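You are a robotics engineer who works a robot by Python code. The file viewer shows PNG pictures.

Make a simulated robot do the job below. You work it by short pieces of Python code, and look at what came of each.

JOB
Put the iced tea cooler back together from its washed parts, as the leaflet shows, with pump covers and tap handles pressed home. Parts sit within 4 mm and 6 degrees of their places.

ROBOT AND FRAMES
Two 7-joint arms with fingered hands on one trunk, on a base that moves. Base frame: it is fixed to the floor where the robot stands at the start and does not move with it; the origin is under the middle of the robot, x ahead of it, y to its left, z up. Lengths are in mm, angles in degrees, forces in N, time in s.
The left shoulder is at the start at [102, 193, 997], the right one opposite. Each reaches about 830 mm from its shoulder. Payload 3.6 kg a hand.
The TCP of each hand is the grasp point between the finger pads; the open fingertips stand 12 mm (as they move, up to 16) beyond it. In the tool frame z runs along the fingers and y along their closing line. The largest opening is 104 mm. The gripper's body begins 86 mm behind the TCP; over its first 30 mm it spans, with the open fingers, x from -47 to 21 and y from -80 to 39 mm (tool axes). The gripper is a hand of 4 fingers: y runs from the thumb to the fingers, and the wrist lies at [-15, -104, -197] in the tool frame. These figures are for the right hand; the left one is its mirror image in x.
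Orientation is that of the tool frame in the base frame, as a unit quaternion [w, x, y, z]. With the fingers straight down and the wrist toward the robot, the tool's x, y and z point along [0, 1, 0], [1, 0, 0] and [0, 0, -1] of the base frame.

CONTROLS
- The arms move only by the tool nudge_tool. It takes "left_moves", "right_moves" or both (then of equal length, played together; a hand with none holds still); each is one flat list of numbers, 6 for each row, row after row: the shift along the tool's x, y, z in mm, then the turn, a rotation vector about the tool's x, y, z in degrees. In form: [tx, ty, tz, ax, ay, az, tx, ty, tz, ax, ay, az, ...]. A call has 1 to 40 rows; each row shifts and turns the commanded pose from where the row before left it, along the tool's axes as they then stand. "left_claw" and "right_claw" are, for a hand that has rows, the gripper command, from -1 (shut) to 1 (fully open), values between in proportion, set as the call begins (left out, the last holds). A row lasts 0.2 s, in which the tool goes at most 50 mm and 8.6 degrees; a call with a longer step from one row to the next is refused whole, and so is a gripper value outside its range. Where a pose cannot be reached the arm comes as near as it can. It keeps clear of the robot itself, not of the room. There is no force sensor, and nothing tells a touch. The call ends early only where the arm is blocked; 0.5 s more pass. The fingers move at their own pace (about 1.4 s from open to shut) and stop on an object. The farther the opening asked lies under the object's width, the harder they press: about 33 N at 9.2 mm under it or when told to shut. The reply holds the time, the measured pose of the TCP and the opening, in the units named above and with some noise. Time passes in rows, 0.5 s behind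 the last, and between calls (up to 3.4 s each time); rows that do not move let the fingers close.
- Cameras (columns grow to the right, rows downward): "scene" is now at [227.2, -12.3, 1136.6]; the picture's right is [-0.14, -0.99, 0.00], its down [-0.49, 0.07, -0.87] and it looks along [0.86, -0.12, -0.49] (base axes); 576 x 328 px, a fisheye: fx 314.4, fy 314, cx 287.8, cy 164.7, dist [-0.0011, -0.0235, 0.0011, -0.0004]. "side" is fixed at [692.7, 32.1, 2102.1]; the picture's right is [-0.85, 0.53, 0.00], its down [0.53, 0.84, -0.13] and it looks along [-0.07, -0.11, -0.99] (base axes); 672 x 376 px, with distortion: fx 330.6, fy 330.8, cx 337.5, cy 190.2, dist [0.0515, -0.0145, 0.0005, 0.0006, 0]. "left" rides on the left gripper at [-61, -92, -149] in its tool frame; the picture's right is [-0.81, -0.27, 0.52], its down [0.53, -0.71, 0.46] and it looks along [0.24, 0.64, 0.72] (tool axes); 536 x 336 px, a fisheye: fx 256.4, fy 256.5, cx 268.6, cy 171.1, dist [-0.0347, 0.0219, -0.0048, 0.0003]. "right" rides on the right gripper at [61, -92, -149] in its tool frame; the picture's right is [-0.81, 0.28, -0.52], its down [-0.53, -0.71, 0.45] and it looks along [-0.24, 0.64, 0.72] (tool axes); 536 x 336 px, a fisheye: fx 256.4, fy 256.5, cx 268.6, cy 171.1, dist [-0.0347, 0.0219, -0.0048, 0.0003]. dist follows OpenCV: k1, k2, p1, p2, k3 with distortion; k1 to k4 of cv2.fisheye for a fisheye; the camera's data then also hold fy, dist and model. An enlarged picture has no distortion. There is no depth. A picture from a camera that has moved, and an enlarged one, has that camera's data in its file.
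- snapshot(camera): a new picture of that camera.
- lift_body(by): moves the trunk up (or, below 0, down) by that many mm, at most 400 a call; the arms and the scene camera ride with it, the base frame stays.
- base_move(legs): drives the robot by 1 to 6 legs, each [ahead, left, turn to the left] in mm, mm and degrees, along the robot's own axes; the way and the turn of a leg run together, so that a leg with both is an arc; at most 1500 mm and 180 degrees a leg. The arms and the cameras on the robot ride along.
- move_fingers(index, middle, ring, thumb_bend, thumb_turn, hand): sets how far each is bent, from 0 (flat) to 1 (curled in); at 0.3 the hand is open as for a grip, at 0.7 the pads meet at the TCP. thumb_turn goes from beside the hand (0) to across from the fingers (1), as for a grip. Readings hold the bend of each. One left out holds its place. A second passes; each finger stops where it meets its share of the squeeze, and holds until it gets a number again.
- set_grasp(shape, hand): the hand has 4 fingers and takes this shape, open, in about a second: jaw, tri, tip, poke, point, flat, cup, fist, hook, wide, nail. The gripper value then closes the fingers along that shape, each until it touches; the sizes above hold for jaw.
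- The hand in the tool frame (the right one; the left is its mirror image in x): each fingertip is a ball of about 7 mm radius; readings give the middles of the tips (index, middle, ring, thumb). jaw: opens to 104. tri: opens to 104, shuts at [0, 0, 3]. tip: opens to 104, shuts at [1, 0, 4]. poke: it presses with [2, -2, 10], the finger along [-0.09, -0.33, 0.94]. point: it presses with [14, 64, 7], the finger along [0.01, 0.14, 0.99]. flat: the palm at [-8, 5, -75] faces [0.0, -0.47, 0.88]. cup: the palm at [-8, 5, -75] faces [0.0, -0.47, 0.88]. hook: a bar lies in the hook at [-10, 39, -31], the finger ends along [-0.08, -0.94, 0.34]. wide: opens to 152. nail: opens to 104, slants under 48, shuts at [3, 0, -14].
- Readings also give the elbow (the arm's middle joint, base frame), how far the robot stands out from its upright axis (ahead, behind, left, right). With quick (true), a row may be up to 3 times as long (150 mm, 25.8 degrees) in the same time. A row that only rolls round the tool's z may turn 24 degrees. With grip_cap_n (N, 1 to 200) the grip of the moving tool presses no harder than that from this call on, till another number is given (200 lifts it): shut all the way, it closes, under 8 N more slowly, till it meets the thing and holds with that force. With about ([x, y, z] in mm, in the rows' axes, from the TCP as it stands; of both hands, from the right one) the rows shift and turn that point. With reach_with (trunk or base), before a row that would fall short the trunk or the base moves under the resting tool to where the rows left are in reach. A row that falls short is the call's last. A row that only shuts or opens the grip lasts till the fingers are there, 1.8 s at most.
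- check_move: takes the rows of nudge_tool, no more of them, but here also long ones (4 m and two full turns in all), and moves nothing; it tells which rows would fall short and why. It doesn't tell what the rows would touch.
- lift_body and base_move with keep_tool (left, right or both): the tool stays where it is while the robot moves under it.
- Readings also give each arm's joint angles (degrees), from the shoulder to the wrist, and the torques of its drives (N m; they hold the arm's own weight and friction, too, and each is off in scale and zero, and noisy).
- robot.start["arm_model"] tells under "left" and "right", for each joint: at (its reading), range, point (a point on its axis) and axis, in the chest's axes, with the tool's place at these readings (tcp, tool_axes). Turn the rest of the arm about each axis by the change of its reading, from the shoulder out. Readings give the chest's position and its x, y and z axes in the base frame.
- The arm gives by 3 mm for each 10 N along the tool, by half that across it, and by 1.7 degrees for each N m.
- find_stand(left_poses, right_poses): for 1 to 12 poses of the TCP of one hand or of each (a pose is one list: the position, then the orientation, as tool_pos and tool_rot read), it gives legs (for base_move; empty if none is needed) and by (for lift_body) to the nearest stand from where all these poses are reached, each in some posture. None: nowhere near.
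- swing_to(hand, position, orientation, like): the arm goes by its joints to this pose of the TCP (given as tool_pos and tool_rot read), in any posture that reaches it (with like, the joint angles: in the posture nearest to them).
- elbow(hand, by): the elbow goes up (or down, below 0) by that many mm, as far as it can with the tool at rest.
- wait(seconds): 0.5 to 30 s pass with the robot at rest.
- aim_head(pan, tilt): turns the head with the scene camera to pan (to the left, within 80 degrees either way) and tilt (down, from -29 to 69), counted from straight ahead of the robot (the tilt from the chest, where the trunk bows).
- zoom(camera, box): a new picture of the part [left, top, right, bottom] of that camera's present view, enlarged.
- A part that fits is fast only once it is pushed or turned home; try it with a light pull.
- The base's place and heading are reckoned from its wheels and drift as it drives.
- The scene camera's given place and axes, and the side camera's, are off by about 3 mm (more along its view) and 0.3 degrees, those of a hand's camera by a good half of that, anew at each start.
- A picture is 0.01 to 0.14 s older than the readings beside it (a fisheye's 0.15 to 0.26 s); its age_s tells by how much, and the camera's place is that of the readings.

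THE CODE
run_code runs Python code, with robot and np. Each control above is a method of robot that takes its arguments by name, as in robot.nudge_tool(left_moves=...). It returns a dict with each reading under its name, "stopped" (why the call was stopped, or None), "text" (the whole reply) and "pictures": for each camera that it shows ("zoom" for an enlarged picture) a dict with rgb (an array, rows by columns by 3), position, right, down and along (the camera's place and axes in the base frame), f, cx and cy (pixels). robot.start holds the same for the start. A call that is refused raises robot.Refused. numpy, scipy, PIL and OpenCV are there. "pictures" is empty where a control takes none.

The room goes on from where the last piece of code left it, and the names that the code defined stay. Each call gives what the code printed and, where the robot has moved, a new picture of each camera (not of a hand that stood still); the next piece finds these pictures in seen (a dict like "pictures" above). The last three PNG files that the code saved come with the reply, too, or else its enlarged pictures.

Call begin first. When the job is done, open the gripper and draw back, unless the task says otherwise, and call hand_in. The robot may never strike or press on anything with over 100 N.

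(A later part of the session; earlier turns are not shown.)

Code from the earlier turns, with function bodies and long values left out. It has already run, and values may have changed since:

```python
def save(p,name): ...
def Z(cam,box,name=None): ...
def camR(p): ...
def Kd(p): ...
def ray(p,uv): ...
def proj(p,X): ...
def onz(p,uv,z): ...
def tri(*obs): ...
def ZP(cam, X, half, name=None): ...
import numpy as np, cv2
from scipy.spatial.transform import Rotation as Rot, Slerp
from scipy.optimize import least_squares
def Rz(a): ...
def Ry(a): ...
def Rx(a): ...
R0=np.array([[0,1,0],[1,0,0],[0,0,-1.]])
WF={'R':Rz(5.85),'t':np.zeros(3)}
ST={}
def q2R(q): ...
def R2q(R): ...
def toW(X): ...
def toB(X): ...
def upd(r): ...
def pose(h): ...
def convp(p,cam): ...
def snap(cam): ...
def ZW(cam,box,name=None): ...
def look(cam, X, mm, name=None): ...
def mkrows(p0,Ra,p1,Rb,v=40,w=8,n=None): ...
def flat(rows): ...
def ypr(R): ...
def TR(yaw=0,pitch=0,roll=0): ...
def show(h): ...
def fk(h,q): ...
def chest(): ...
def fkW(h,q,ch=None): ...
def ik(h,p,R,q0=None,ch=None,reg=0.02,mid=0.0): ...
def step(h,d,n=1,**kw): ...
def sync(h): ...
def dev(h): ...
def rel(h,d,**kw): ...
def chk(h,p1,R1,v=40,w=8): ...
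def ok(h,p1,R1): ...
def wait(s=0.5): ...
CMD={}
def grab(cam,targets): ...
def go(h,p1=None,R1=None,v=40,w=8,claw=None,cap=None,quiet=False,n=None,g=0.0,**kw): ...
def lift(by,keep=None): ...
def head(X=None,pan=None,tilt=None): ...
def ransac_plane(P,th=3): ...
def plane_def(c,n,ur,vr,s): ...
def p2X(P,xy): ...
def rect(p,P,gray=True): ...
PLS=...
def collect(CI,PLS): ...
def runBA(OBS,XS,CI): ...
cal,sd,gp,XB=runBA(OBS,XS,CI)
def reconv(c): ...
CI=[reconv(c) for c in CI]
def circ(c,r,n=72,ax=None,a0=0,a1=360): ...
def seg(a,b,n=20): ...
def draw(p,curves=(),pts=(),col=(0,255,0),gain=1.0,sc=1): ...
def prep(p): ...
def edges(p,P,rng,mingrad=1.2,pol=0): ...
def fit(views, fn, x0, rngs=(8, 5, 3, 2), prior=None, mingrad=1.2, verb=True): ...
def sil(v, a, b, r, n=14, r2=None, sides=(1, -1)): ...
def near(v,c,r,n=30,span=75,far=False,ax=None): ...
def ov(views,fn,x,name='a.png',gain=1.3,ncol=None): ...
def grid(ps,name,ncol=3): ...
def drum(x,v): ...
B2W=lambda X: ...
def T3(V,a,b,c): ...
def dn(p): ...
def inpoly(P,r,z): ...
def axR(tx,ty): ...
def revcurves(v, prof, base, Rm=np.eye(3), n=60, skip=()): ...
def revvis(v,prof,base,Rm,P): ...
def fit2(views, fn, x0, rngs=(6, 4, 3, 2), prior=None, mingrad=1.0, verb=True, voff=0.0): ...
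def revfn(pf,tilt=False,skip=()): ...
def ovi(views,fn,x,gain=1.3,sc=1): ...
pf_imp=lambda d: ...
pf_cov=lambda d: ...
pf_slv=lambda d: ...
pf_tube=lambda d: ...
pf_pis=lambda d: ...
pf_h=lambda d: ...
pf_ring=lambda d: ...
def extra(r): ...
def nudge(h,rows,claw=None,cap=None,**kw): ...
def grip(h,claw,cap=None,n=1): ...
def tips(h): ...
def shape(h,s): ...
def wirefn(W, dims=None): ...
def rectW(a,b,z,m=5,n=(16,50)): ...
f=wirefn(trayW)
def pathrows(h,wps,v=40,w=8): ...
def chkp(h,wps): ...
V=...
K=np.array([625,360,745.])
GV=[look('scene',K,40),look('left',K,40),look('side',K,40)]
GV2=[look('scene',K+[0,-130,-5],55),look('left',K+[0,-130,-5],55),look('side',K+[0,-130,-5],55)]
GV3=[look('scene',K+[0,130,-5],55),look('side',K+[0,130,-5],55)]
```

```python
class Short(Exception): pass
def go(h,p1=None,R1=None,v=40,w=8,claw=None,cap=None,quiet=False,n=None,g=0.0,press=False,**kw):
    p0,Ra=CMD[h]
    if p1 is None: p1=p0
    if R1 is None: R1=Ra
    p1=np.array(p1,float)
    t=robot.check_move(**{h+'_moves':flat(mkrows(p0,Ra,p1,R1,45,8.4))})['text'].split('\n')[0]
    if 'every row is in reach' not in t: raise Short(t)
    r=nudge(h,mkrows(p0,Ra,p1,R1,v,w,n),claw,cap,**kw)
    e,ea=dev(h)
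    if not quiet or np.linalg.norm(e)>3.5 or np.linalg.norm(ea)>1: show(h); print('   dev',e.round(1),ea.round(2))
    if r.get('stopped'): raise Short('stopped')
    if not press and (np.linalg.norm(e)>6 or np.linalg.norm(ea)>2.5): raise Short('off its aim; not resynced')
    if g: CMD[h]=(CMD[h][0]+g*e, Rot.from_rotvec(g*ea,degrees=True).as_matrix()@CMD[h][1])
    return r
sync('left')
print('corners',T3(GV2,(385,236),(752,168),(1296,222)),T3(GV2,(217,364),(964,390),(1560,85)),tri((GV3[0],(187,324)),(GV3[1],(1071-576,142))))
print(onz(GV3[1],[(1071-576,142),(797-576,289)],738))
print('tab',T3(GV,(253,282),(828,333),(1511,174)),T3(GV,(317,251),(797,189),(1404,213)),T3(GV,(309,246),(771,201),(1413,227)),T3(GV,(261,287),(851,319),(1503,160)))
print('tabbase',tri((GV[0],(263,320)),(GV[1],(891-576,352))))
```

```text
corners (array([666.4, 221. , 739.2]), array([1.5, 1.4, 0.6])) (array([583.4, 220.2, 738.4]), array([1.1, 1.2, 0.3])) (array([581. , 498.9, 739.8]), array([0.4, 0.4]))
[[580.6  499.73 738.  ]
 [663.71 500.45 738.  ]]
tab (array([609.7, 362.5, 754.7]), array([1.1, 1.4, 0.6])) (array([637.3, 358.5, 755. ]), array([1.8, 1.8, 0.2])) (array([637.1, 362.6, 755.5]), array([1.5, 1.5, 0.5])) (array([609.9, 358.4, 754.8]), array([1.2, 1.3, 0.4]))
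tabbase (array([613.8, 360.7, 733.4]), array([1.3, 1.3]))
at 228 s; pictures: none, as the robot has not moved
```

```python
shape('left','tri'); grip('left',-0.5)
Rg=Rz(.45)@Ry(-12)@Rz(-90)@R0
TAB=np.array([623.4,360.4,749.]); pg=TAB-3.5*Rg[:,2]
print(chkp('left',[(pg+[0,0,100],Rg),(pg,Rg),(pg+[0,0,100],Rg),((490,200,850),Rg),((480,-181,800),Rg),((490,-181,768),Rg)]))
go('left',pg+[-20,-20,110],Rg,g=.4); print(ST['stands out'])
go('left',pg+[0,0,40],Rg,v=20,g=.3); wait()
def tipsW(h):
    p,R=pose(h); return tips(h)@R.T+p
tabW=[((-14,-2.5,16),(14,-2.5,16),12),((-14,2.5,16),(14,2.5,16),12)]+rectW(41.5,139.7,0,1)
fg=wirefn(tabW); xg=np.array([623.3,360.3,739,0,0,.45])
V=[look('scene',TAB,60),look('left',TAB,45)]
grid([draw(v,[P for P,m in fg(xg,v,1)],tipsW('left'),gain=1.4) for v in V],'a.png')
```

```text
left hand would fall short: row 12, 13, 14 (row 12: the arm is stretched; short by 23.0 mm and 0.0 degrees; another posture of the arm reaches the last pose; with reach_with the robot looks for a place from which the rows are in reach)
left p [601.8 338.4 861.8] ypr [-89.61  -0.34  12.2 ] w 25.4 elb [ 310.  327. 1062.] q [76, 54, -28, 48, 94, -94, -110]
   dev [-0.8 -2.  -0.6] [-0.34 -0.2  -0.06]
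[560.0, 260.0, 618.0, 569.0]
Traceback (most recent call last):
  File "code45", line 7, in <module>
    go('left',pg+[0,0,40],Rg,v=20,g=.3); wait()
    ~~^^^^^^^^^^^^^^^^^^^^^^^^^^^^^^^^^
  File "code44", line 9, in go
    if 'every row is in reach' not in t: raise Short(t)
                                         ^^^^^^^^^^^^^^
Short: left hand would fall short: row 2 (row 2: the arm is stretched; short by 20.0 mm and 0.0 degrees; the last pose is in reach with the trunk moved by -50.0 mm; with reach_with the robot looks for a place from which the rows are in reach)
at 234 s; pictures: scene, left, side
```

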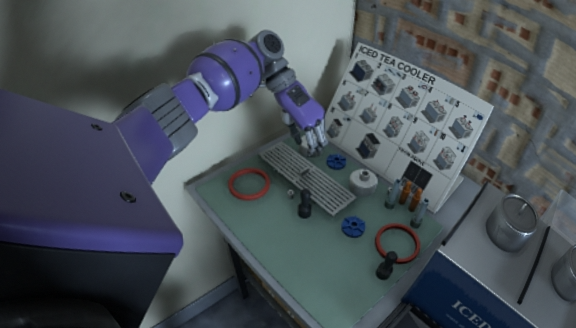

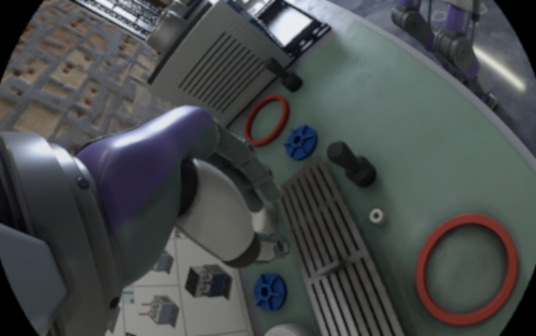

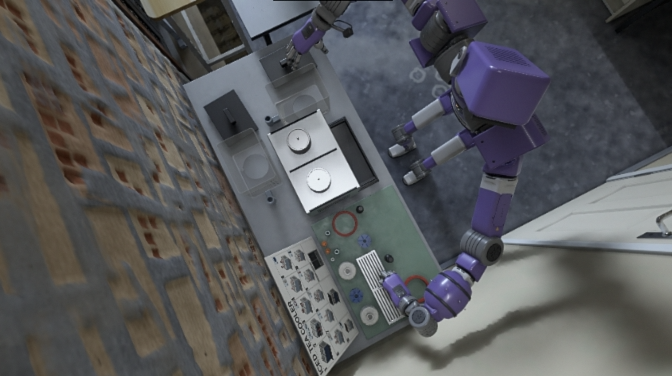

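```python
print('table edge',onz(GV3[1],[(905-576,378),(1248-576,205)],722.5))
p=snap('scene'); 
for uv in[(355,5),(353,35)]:
    d=ray(p,uv); print('corner',p['position']+d*(1015-p['position'][0])/d[0])
sd=snap('side'); print('floor line',onz(sd,[(445,270),(480,248),(560,200)],0))
lift(-110,'both'); show('left'); show('right')
print(chkp('left',[(pg+[0,0,100],Rg),(pg,Rg),(pg+[0,0,100],Rg),((490,200,850),Rg),((480,-181,800),Rg),((490,-181,768),Rg)]))
ZW('side',[400,180,560,340],'a.png')
```

```text
table edge [[648.09 538.3  722.5 ]
 [544.3  540.07 722.5 ]]
corner [1015.    566.83 1069.77]
corner [1015.    563.42  967.18]
floor line [[ 194.25  586.41    0.  ]
 [ -63.08  564.56    0.  ]
 [-650.58  523.1     0.  ]]
resync left (array([-1.25, -1.67,  1.43]), array([-0.1 , -0.12,  0.09]))
chest [ 146.61 -108.42 1077.8 ] [-295.0, 241.0]
left p [601.1 337.9 863.6] ypr [-89.48  -0.24  12.2 ] w 25.4 elb [308. 350. 988.] q [87, 61, -25, 61, 99, -102, -97]
right p [ 517.4 -450.6 1079.9] ypr [ 0.01 -0.26 -0.23] w 103.8 elb [ 228. -608. 1106.] q [149, 82, -73, 117, -90, 95, -145]
every row is in reach
at 236 s; pictures: scene, side, a.png
```

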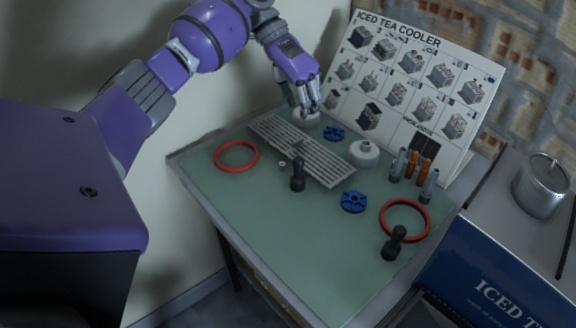

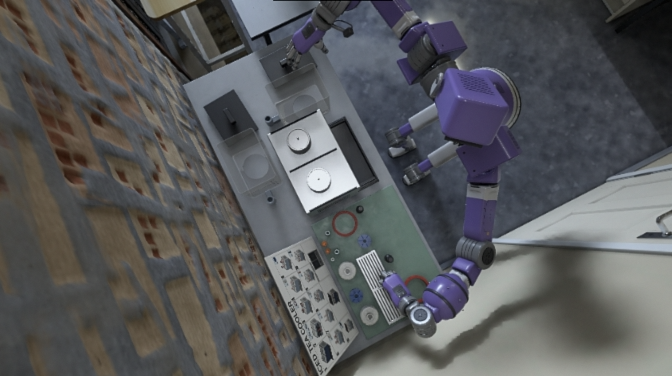

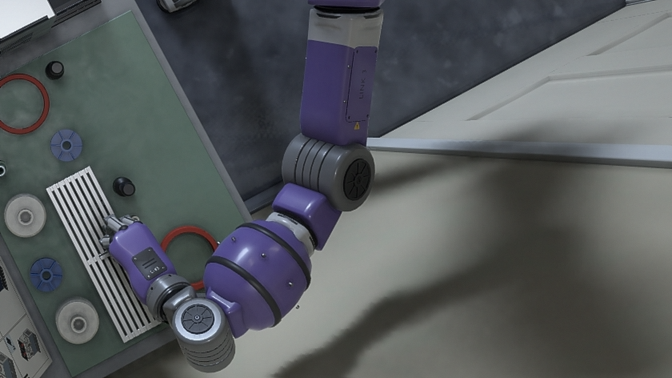

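```python
print(ST['stands out'])
go('left',pg+[0,0,60],Rg,v=15,g=.4); print(ST['stands out'])
go('left',pg+[0,0,30],Rg,v=15,g=.3); print(ST['stands out']); head(TAB)
def tipsW(h):
    p,R=pose(h); return tips(h)@R.T+p
tabW=[((-14,-2.5,16),(14,-2.5,16),12),((-14,2.5,16),(14,2.5,16),12)]+rectW(41.5,139.7,0,1)
fg=wirefn(tabW); xg=np.array([623.3,360.3,739,0,0,.45])
V=[look('scene',TAB,60),look('left',TAB,45)]
grid([draw(v,[P for P,m in fg(xg,v,1)],tipsW('left'),gain=1.4) for v in V],'a.png')
```

```text
[560.0, 285.0, 623.0, 564.0]
left p [623.3 361.4 811.1] ypr [-89.57  -0.02  11.72] w 25.4 elb [345. 328. 989.] q [93, 54, -29, 42, 91, -101, -111]
   dev [ 0.6  1.  -1.3] [-0.02  0.28 -0.02]
[581.0, 285.0, 635.0, 564.0]
left p [623.5 360.6 782.4] ypr [-89.44   0.08  11.71] w 25.4 elb [344. 321. 976.] q [90, 52, -29, 40, 91, -99, -114]
   dev [ 0.8  0.2 -0. ] [0.08 0.29 0.11]
[582.0, 285.0, 633.0, 564.0]
at 239 s; pictures: scene, left, side, a.png
```

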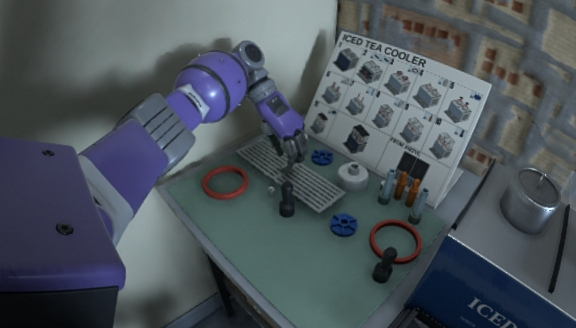

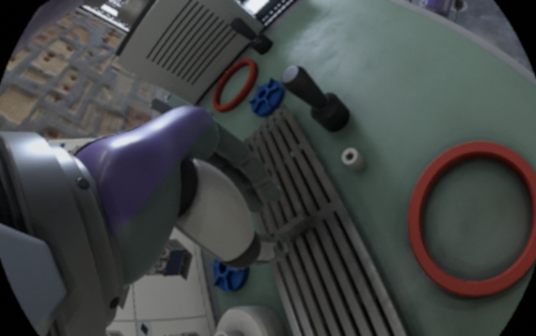

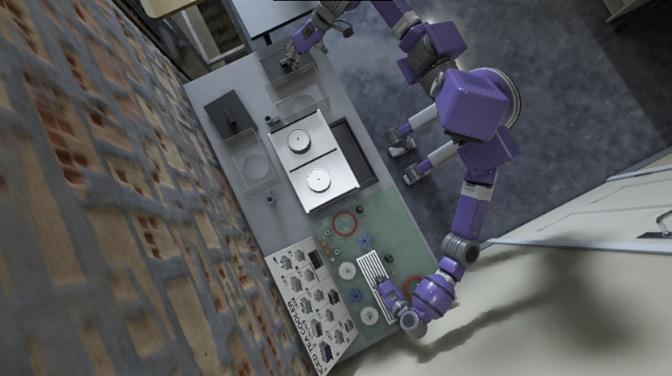

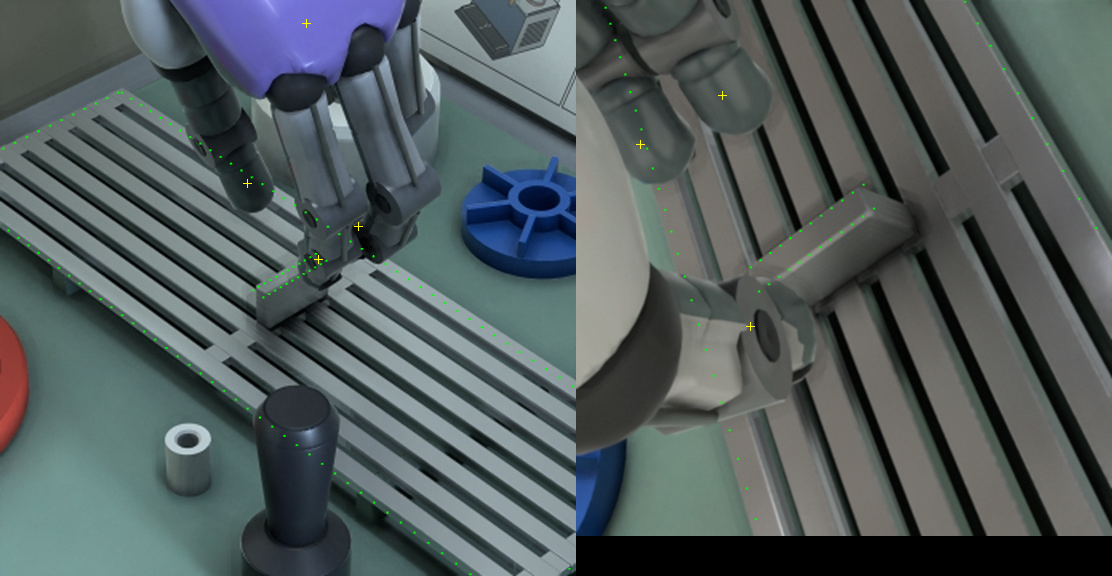

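```python
go('left',pg,Rg,v=6)
grip('left',-0.8,cap=9); print(ST['left_gripper_width'],tips('left'))
grip('left',-0.97,cap=9); grip('left',-0.97,n=3);print(ST['left_gripper_width'],tips('left'))
rel('left',(0,0,8),v=2); wait(); print(ST['left_gripper_width'],tips('left'))
V=[look('scene',TAB,150),look('left',TAB,45),look('scene',TAB,45)]
grid([draw(v,[P for P,m in fg(xg+[0,0,8,0,0,0],v,1)],tipsW('left'),gain=1.4) for v in V],'a.png')
```

```text
left p [623.2 360.1 754.5] ypr [-89.57  -0.01  11.83] w 25.6 elb [350. 314. 970.] q [90, 50, -29, 35, 90, -97, -118]
   dev [ 0.6 -0.3  2.1] [-0.02  0.17 -0.02]
10.9 [[ -8.5   9.7   2.3]
 [  9.3   9.5   1.9]
 [ 24.8  -7.2 -63.3]
 [  0.1  -8.9   1.4]]
9.6 [[ -8.1   8.3   3.2]
 [  9.5   7.8   3.5]
 [ 26.   -3.9 -65.3]
 [ -0.7 -10.    0.4]]
left p [621.8 361.3 758.9] ypr [-89.44   0.08  11.71] w 6.9 elb [344. 319. 969.] q [89, 51, -29, 38, 90, -97, -116]
   dev [-0.9  0.9 -1.5] [0.08 0.29 0.11]
5.6 [[ -8.5   9.2   3.7]
 [  9.1   8.4   3.8]
 [ 26.   -3.9 -65.3]
 [ -0.9  -9.1   1.7]]
at 245 s; pictures: scene, left, side, a.png
```

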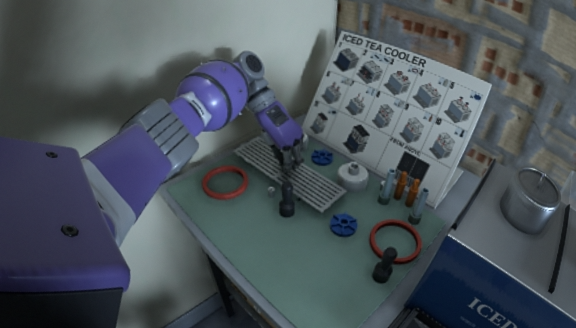

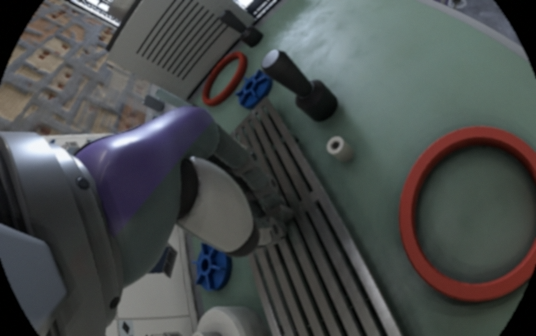

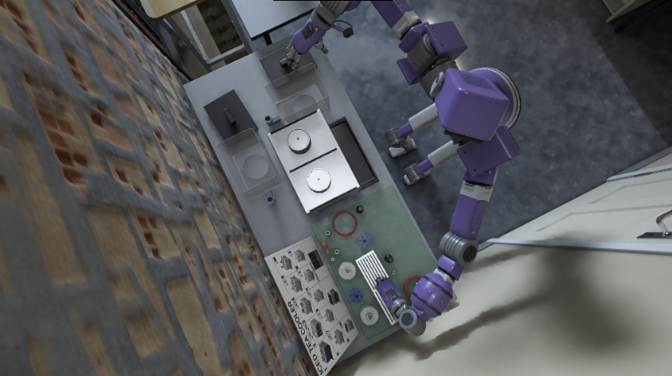

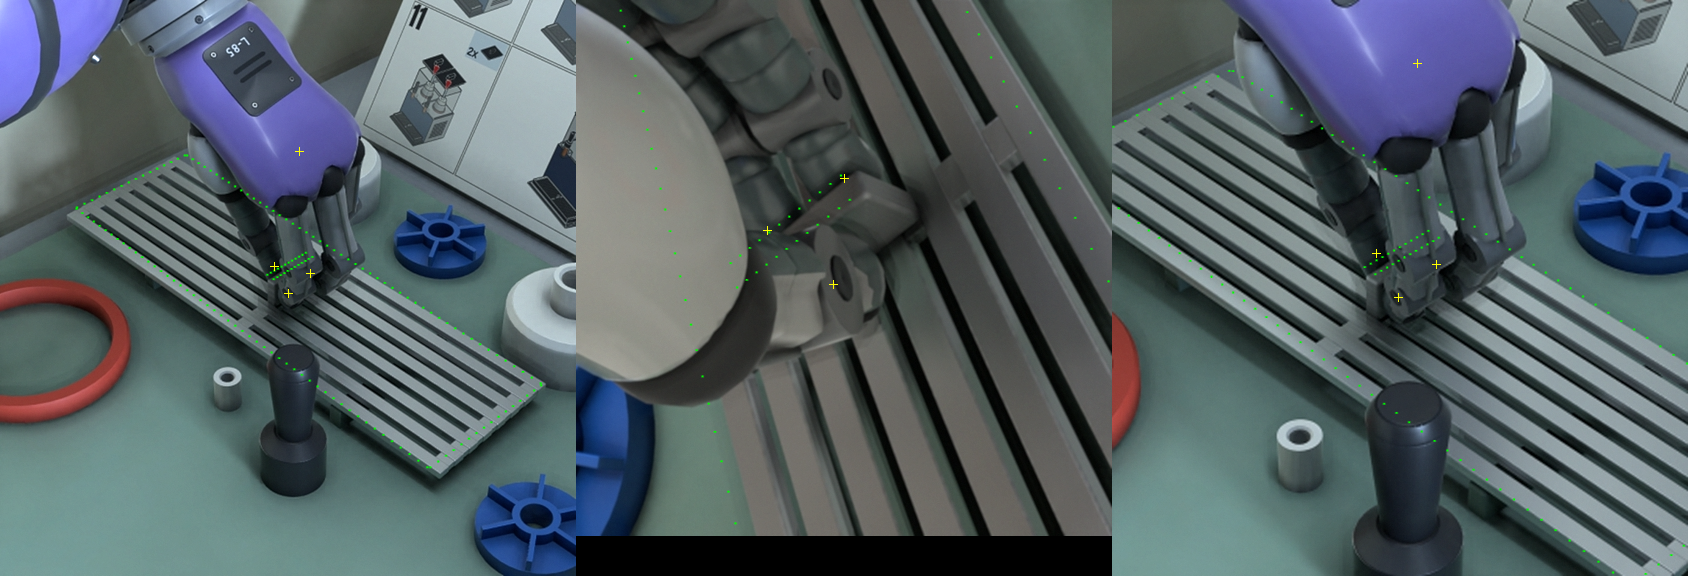

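```python
rel('left',(0,0,20),v=3); wait(); print(ST['left_gripper_width'],tips('left'))
V=[look('scene',TAB+[0,-120,20],60),look('left',TAB+[0,-120,20],45),look('scene',TAB+[0,120,20],60),look('side',TAB+[0,-120,20],60),look('left',TAB+[0,120,20],40)]
grid([draw(v,[P for P,m in fg(xg+[0,0,25,0,0,0],v,1)],gain=1.4) for v in V],'a.png')
```

```text
left p [623.4 360.7 779.2] ypr [-89.44   0.08  11.71] w 4.6 elb [347. 321. 972.] q [90, 52, -28, 40, 90, -99, -114]
   dev [ 0.7  0.3 -1.2] [0.08 0.29 0.11]
4.6 [[ -9.1   8.2   4.2]
 [  8.9   8.3   3.3]
 [ 26.   -3.9 -65.3]
 [ -0.9  -9.1   1.7]]
at 247 s; pictures: scene, left, side, a.png
```

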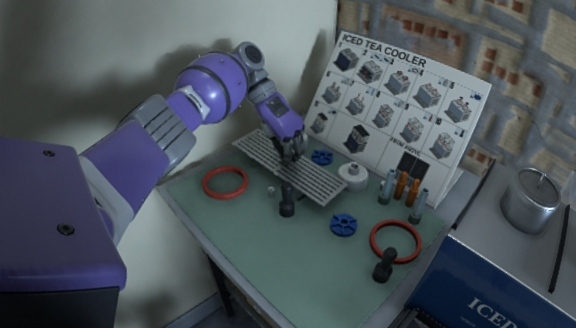

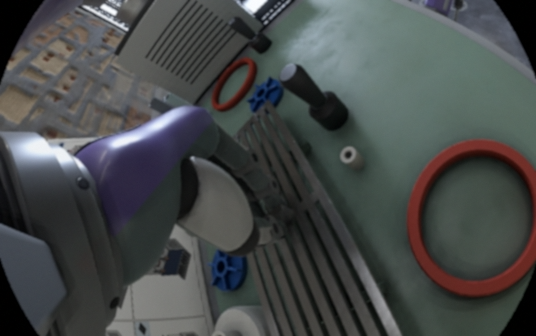

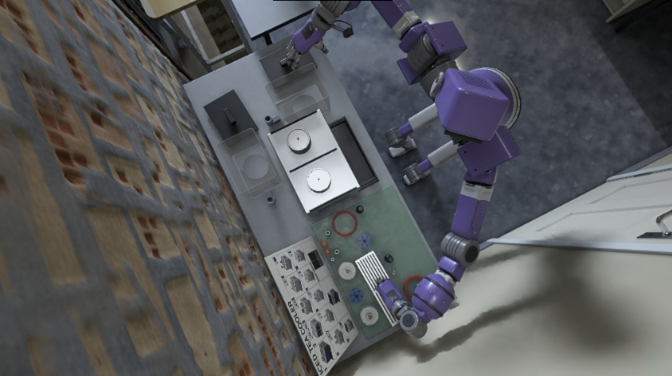

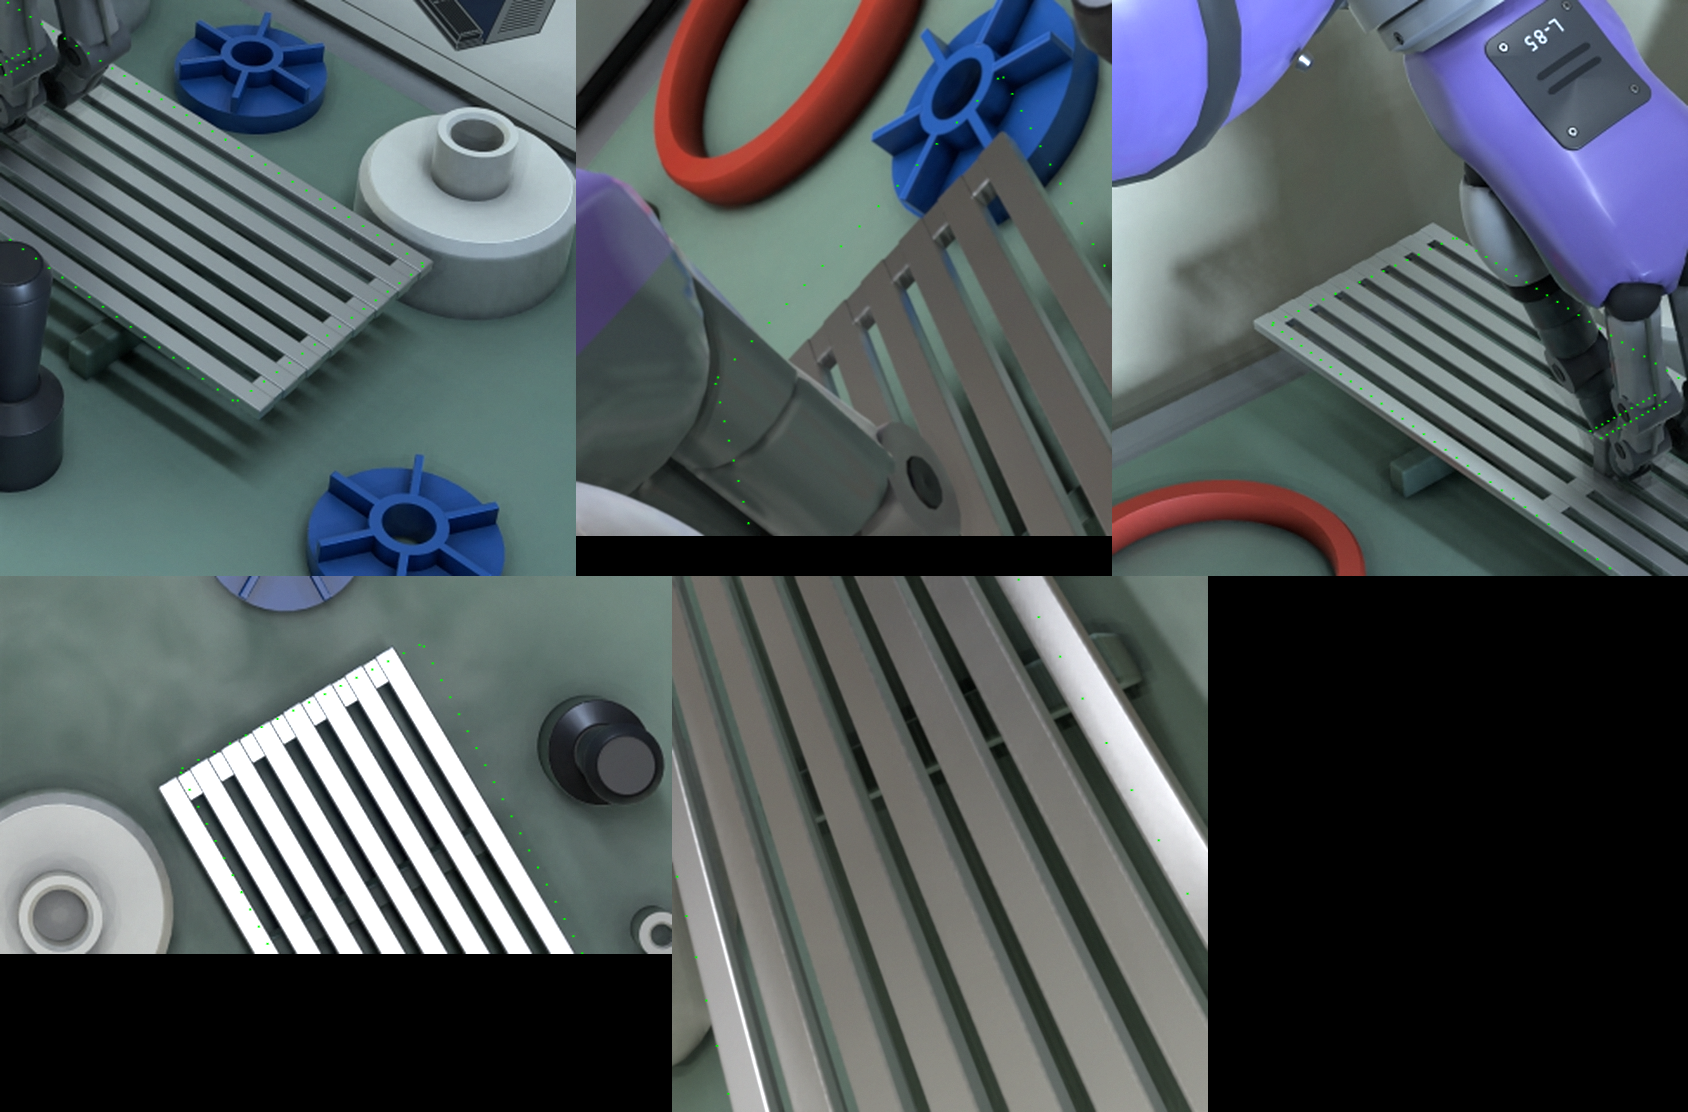

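```python
go('left',(622.7,360.4,850),v=8,quiet=True)
go('left',(470,300,850),v=15,quiet=True); print(ST['left_gripper_width'],tips('left'))
go('left',(470,150,830),v=18,quiet=True)
go('left',(470,-181,800),v=18); print(ST['left_gripper_width'],tips('left'))
head([480,-180,760])
C0=CMD['left'][0]+[0,0,-16]
V=[look('scene',C0+[0,-130,0],60),look('right',C0+[0,-130,0],60),look('side',C0+[0,-130,0],60),look('scene',C0+[0,130,0],60),look('left',C0+[0,130,0],30),look('side',C0+[0,130,0],60)]
grid([draw(v,gain=1.4) for v in V],'a.png')
```

```text
5.3 [[ -8.1   7.8   3.3]
 [  9.    7.    2.8]
 [ 26.   -3.9 -65.3]
 [ -0.9  -9.1   1.7]]
Traceback (most recent call last):
  File "code50", line 5, in <module>
    go('left',(470,-181,800),v=18); print(ST['left_gripper_width'],tips('left'))
    ~~^^^^^^^^^^^^^^^^^^^^^^^^^^^^
  File "code44", line 9, in go
    if 'every row is in reach' not in t: raise Short(t)
                                         ^^^^^^^^^^^^^^
Short: left hand would fall short: row 8 (row 8: joint 1, 2 at its end (1 is at the shoulder); short by 20.0 mm and 0.0 degrees; another posture of the arm reaches the last pose; with reach_with the robot looks for a place from which the rows are in reach)
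at 254 s; pictures: scene, left, side
```

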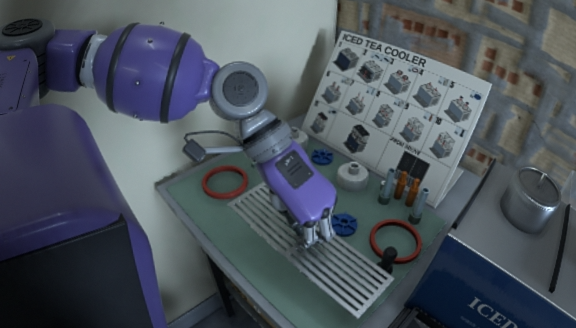

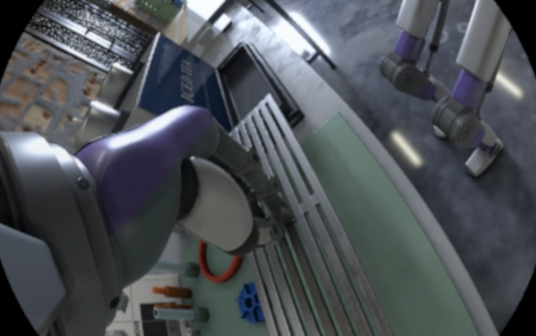

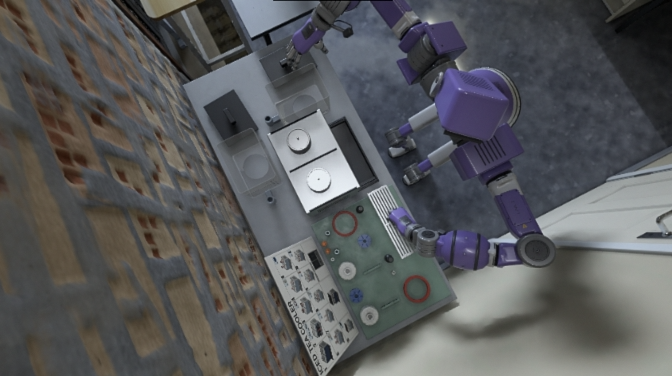

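```python
show('left')
for wps in ([((480,0,790),Rg),((480,-181,785),Rg),((490,-181,770),Rg)],[((470,100,790),Rg),((480,-181,785),Rg),((490,-181,770),Rg)]):
    print(chkp('left',wps))
q=np.array(ST['left_joint angles'])
for y in(100,0,-100,-181):
    q,e,ea=ik('left',np.array([485,y,790]),Rg,q,mid=1.0); print(y,q.round(0),round(e,1),fkW('left',q)[2][3])
```

```text
left p [470.5 149.6 829.6] ypr [-89.79   0.13  11.95] w 4.1 elb [ 210.  387. 1127.] q [21, 104, -2, 125, 126, -43, -78]
left hand would fall short: row 9 (row 9: joint 1, 2 at its end (1 is at the shoulder); short by 22.0 mm and 0.0 degrees; another posture of the arm reaches the last pose; with reach_with the robot looks for a place from which the rows are in reach)
left hand would fall short: row 9 (row 9: joint 1, 2 at its end (1 is at the shoulder); short by 22.0 mm and 0.0 degrees; another posture of the arm reaches the last pose; with reach_with the robot looks for a place from which the rows are in reach)
100 [ -9. 114.  18. 125. 126. -26. -75.] 0.0 [ 277.55  366.05 1144.6 ]
0 [-16. 141.  21. 130. 126.  -2. -56.] 0.0 [ 371.87  273.74 1204.44]
-100 [-41. 141.  57. 128.  66. -28.   7.] 0.0 [ 418.35  261.19 1113.46]
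-181 [-65. 146.  83. 124.  61. -43.   5.] 12.4 [ 433.98  235.64 1016.69]
at 254 s; pictures: scene, side
```

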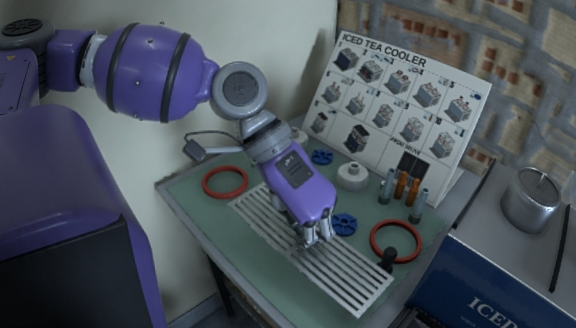

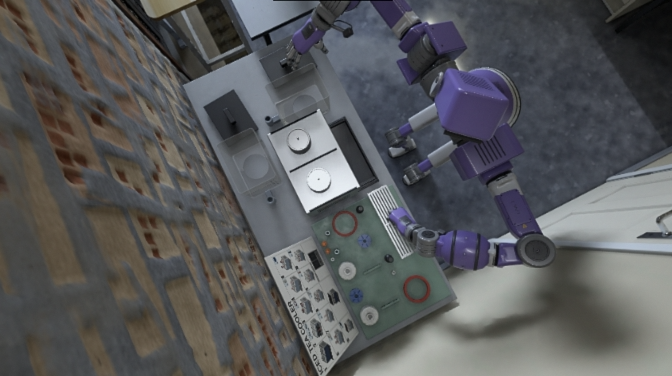

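```python
def elbow(h,by):
    r=upd(robot.elbow(hand=h,by=by)); e=extra(r); 
    if e.strip(): print(e)
    show(h); print(dev(h))
elbow('left',-150); print(ST['left_gripper_width'],tips('left'))
print(chkp('left',[((470,0,810),Rg),((475,-181,795),Rg),((490,-181,770),Rg)]))
```

```text
left p [470.8 148.7 831. ] ypr [-89.8    0.02  11.96] w 3.8 elb [ 197.  395. 1065.] q [19, 92, 8, 125, 115, -54, -69]
(array([ 0.8 , -1.34,  1.  ]), array([ 0.01,  0.04, -0.25]))
3.8 [[ -8.6   6.9   3.2]
 [  9.    7.    2.8]
 [ 26.   -3.9 -65.3]
 [ -0.4  -8.8   2.7]]
left hand would fall short: row 9 (row 9: joint 1, 2 at its end (1 is at the shoulder); short by 20.0 mm and 0.0 degrees; another posture of the arm reaches the last pose; with reach_with the robot looks for a place from which the rows are in reach)
at 256 s; pictures: scene, side
```

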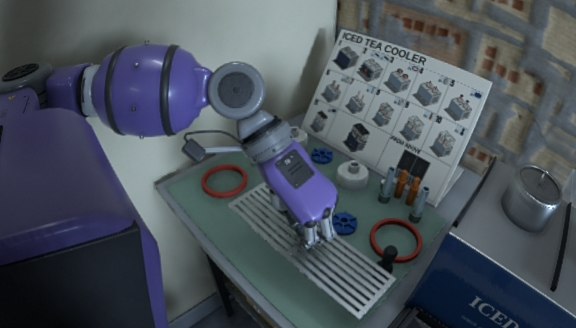

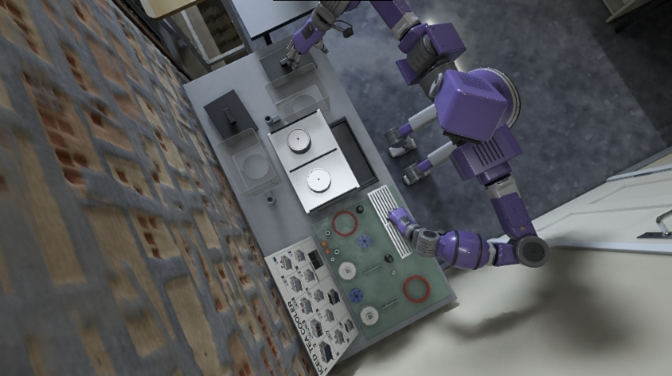

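```python
for i in range(3):
    elbow('left',-45); print(ST['left_gripper_width'],tips('left').tolist())
print(chkp('left',[((470,0,810),Rg),((475,-181,795),Rg),((490,-181,770),Rg)]))
```

```text
left p [470.8 148.7 830.9] ypr [-89.8    0.02  11.96] w 3.8 elb [ 197.  395. 1065.] q [19, 92, 8, 125, 115, -54, -69]
(array([ 0.8 , -1.34,  0.9 ]), array([ 0.01,  0.04, -0.25]))
3.8 [[-8.6, 6.9, 3.2], [9.0, 7.0, 2.8], [26.0, -3.9, -65.3], [-0.4, -8.8, 2.7]]
left p [470.9 148.7 830.9] ypr [-89.8    0.02  11.96] w 3.8 elb [ 197.  395. 1065.] q [19, 92, 8, 125, 115, -54, -69]
(array([ 0.9 , -1.33,  0.9 ]), array([ 0.01,  0.04, -0.25]))
3.8 [[-8.6, 6.9, 3.2], [9.0, 7.0, 2.8], [26.0, -3.9, -65.3], [-0.4, -8.8, 2.7]]
left p [470.9 148.7 830.9] ypr [-89.8    0.02  11.96] w 3.8 elb [ 197.  395. 1065.] q [19, 92, 8, 125, 115, -54, -69]
(array([ 0.9 , -1.33,  0.9 ]), array([ 0.01,  0.04, -0.25]))
3.8 [[-8.6, 6.9, 3.2], [9.0, 7.0, 2.8], [26.0, -3.9, -65.3], [-0.4, -8.8, 2.7]]
left hand would fall short: row 9 (row 9: joint 1, 2 at its end (1 is at the shoulder); short by 20.0 mm and 0.0 degrees; another posture of the arm reaches the last pose; with reach_with the robot looks for a place from which the rows are in reach)
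at 257 s; pictures: scene, side
```

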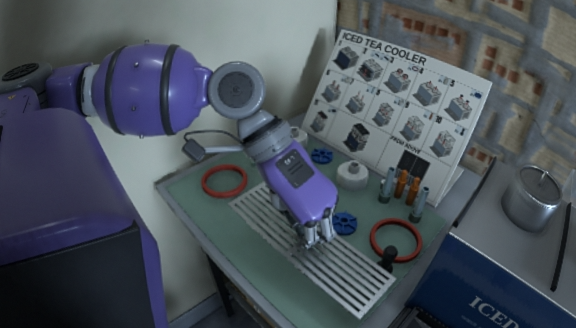

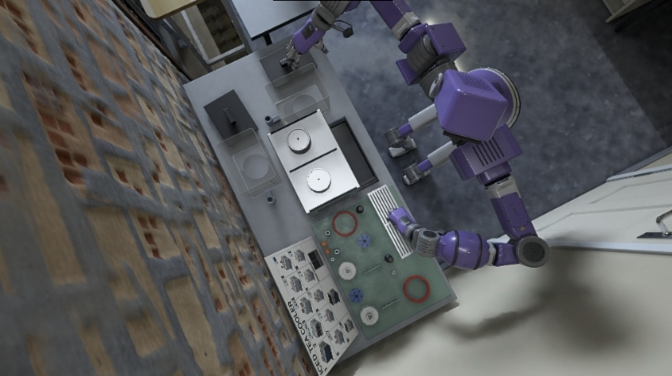

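```python
lift(70,'both'); show('left'); print(ST['left_gripper_width'],tips('left').tolist())
elbow('left',-120); print(ST['left_gripper_width'],tips('left').tolist())
print(chkp('left',[((470,0,810),Rg),((475,-181,795),Rg),((490,-181,770),Rg)]))
```

```text
chest [ 136.33 -108.17 1140.3 ] [-361.0, 175.0]
left p [470.8 148.7 830.5] ypr [-89.8    0.02  11.96] w 3.8 elb [ 231.  383. 1168.] q [-13, 104, 17, 120, 124, -35, -83]
3.8 [[-8.6, 6.9, 3.2], [9.0, 7.0, 2.8], [26.0, -3.9, -65.3], [-0.4, -8.8, 2.7]]
left p [470.7 148.1 829.4] ypr [-89.67   0.12  11.95] w 3.4 elb [ 207.  392. 1115.] q [-46, 95, 57, 121, 113, -45, -75]
(array([ 0.65, -1.86, -0.6 ]), array([ 0.12,  0.05, -0.12]))
3.4 [[-8.2, 7.3, 4.2], [8.8, 6.6, 3.9], [26.0, -3.9, -65.3], [-0.6, -8.8, 2.9]]
left hand would fall short: row 9, 10 (row 9: joint 1, 2 at its end (1 is at the shoulder); short by 33.0 mm and 0.0 degrees; another posture of the arm reaches the last pose; with reach_with the robot looks for a place from which the rows are in reach)
at 261 s; pictures: scene, side
```

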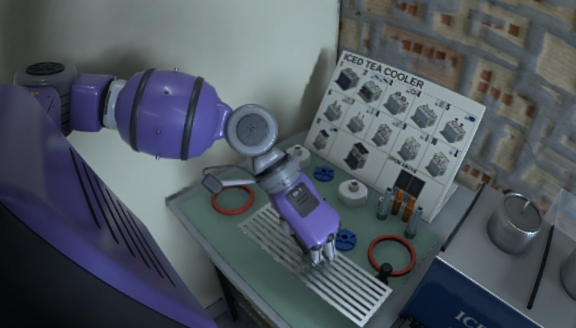

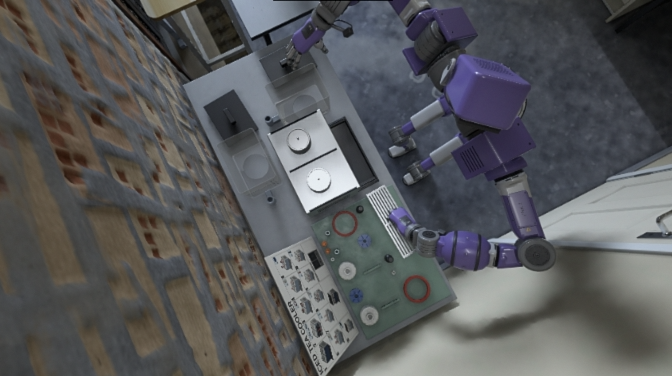

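```python
lib7=r'''
def mkref():
    REF=[]
    for (lo,hi),ur,vr,s in [((0,104),(-230,130),(-130,125),0.6),((104,126),(-250,350),(-230,200),1.5),((126,144),(-120,120),(-50,50),0.6)]:
        Q=XB[lo:hi]; c=Q.mean(0); n=np.linalg.svd(Q-c)[2][2]; d=(Q-c)@n; Q=Q[abs(d-np.median(d))<1.5]; c=Q.mean(0); n=np.linalg.svd(Q-c)[2][2]; n*=np.sign(-n[0])
        c0=PLS[len(REF)]['c']; c=c0-((c0-c)@n)*n
        P=plane_def(c,n,ur,vr,s); sc=[v for v in CI if v['cam']=='scene']; RS=[rect(v,P) for v in sc]; g,m=max(RS,key=lambda a:a[1].sum())
        xy=np.c_[(Q-P['c'])@P['eu']-P['u0'],(Q-P['c'])@P['ev']-P['v0']]/s
        REF.append((P,g,np.round(xy).astype(int))); print(c,n,len(Q))
    return REF
def matches(v,s=16):
    out=[]
    for P,g,cs in REF:
        gi,mi=rect(v,P); h=18
        for x,y in cs:
            if y-h-s<0 or x-h-s<0 or y+h+s>=P['H'] or x+h+s>=P['W'] or not mi[y-h-6:y+h+7,x-h-6:x+h+7].all(): continue
            M=cv2.matchTemplate(gi[y-h-s:y+h+s+1,x-h-s:x+h+s+1],g[y-h:y+h+1,x-h:x+h+1],cv2.TM_CCOEFF_NORMED); _,mx,_,(a,b)=cv2.minMaxLoc(M)
            if mx<0.8 or a in(0,2*s) or b in(0,2*s): continue
            dx=0.5*(M[b,a-1]-M[b,a+1])/(M[b,a-1]-2*mx+M[b,a+1]); dy=0.5*(M[b-1,a]-M[b+1,a])/(M[b-1,a]-2*mx+M[b+1,a])
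            out.append((p2X(P,[x,y]),proj(v,p2X(P,[x+a-s+dx,y+b-s+dy]))))
    return out
def reloc(cams=('scene',),apply=True,s=24):
    D=[]
    for cam in cams:
        for X,mm in[((850,200,840),140),((1020,0,1000),220),((538,-175,830),110)]:
            p=snap(cam); u=proj(p,np.array(X,float)); h,w=p['rgb'].shape[:2]
            if 0<u[0]<w and 0<u[1]<h:
                v=look(cam,np.array(X,float),mm); m=matches(v,s)
                if len(m)>3: D.append((v,np.array([a for a,b in m]),np.array([b for a,b in m])))
    c0=np.array([600,0,0.])
    def res(x):
        Rm=Rz(x[2]); return np.r_[np.concatenate([(proj(v,(X-c0-[x[0],x[1],x[3]])@Rm+c0)-u).ravel() for v,X,u in D]),x[3]/0.5]
    r=least_squares(res,np.zeros(4),loss='cauchy',f_scale=1.0); x=r.x
    print('reloc',x.round(2),[(v['cam'],len(X)) for v,X,u in D],'med px',np.median(abs(r.fun)).round(2))
    if apply:
        Rm=Rz(x[2]); T=lambda p:Rm@(p-c0)+c0+[x[0],x[1],0]
        WF['R']=Rm@WF['R']; WF['t']=T(WF['t'])
        for h in CMD: CMD[h]=(T(CMD[h][0]),Rm@CMD[h][1])
    return x
def basemove(a,l,t=0):
    r=upd(robot.base_move(legs=[[a,l,t]])); e=extra(r)
    if e.strip(): print(e)
    wait(); sync('left'); sync('right'); b=ST['robot x, y, heading']; print('base',toW([b[0],b[1],0]),b[2]+np.degrees(np.arctan2(WF['R'][1,0],WF['R'][0,0])))
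'''
open('lib7.py','w').write(lib7); exec(lib7)
REF=mkref()
head(pan=10,tilt=35)
reloc(apply=False)
basemove(0,-95)
print(ST['left_gripper_width'],tips('left').tolist())
head(pan=15,tilt=35)
reloc(); reloc(apply=False)
show('left')
print(chkp('left',[((470,0,810),Rg),((475,-181,795),Rg),((490,-181,770),Rg)]))
```

```text
[853.47 193.7  842.03] [-0.87 -0.01  0.5 ] 104
[1017.89    0.29 1082.41] [-0.02 -0.23  0.97] 2
[ 538.81 -175.01  830.  ] [-1.   -0.01  0.  ] 18
reloc [ 0.02  0.06 -0.   -0.03] [('scene', 93), ('scene', 26), ('scene', 18)] med px 0.07
base [  77.45 -203.57    0.  ] 0.14999999999999947
3.4 [[-8.2, 7.3, 4.2], [8.8, 6.6, 3.9], [26.0, -3.9, -65.3], [-0.6, -8.8, 2.9]]
reloc [-0.37  0.97  0.   -0.21] [('scene', 97), ('scene', 26), ('scene', 18)] med px 0.09
reloc [-0.01 -0.02 -0.   -0.17] [('scene', 97), ('scene', 26), ('scene', 18)] med px 0.06
left p [469.8  55.4 830.1] ypr [-89.56   0.11  12.07] w 3.4 elb [ 205.  300. 1114.] q [-45, 94, 58, 121, 113, -46, -74]
every row is in reach
at 267 s; pictures: scene, right, left, side, 979_zoom.png, 982_zoom.png, 985_zoom.png
```

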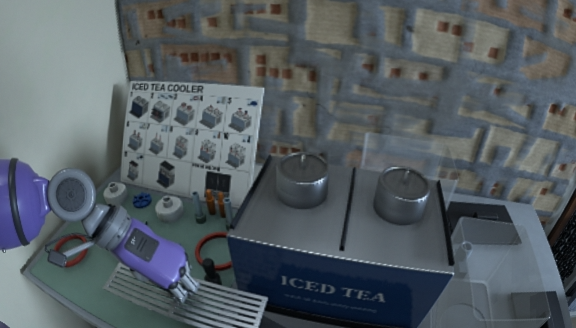

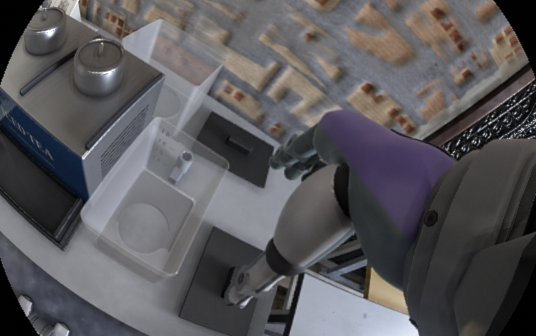

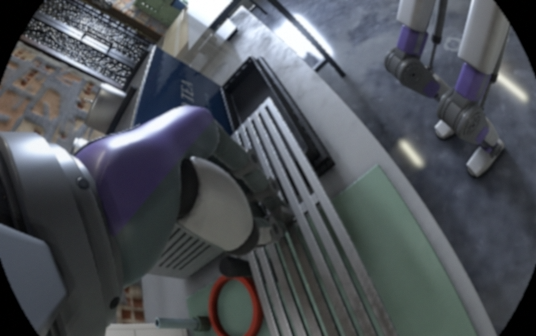

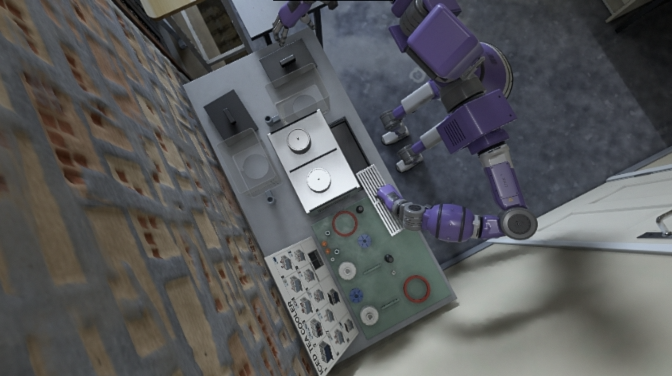

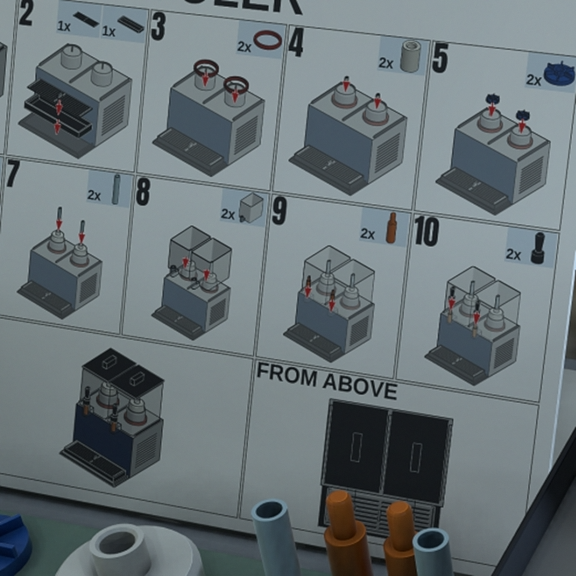

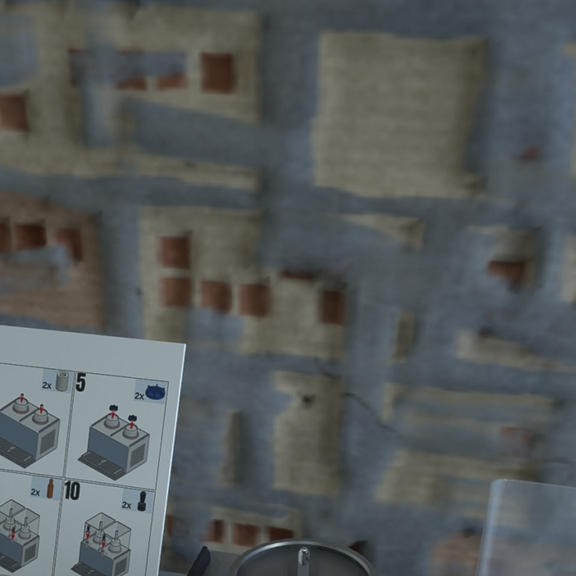

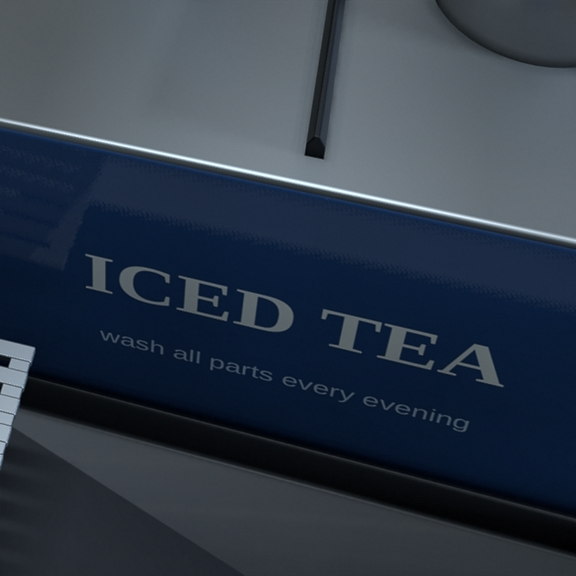

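```python
go('left',(470,0,815),Rg,v=15,quiet=True)
go('left',(472,-181,795),Rg,v=15,g=.3); print(ST['left_gripper_width'],tips('left').tolist())
go('right',(500,-470,1000),TR(0,0,0),g=.3)
head([480,-180,760])
C0=CMD['left'][0]+[0,0,-16]
V=[look('scene',C0+[0,-130,0],60),look('right',C0+[0,-130,0],60),look('side',C0+[0,-130,0],60),look('scene',C0+[0,130,0],60),look('right',C0+[0,130,0],60),look('side',C0+[0,130,0],60)]
grid([draw(v,gain=1.4) for v in V],'a.png')
```

```text
left p [ 472.1 -180.2  794.7] ypr [-89.55   0.22  11.95] w 3.4 elb [ 401.  179. 1119.] q [-58, 138, 60, 125, 56, -29, 4]
   dev [ 0.1  0.8 -0.3] [0.22 0.05 0.  ]
3.4 [[-8.2, 7.3, 4.2], [8.8, 6.6, 3.9], [26.0, -3.9, -65.3], [-0.6, -8.8, 2.9]]
right p [ 497.  -468.1 1000.8] ypr [ 0.01 -0.25 -0.07] w 103.8 elb [ 209. -705. 1145.] q [136, 85, -90, 140, -108, 78, -123]
   dev [-3.   1.9  0.8] [-0.07 -0.25  0.01]
at 274 s; pictures: scene, right, left, side, a.png
```

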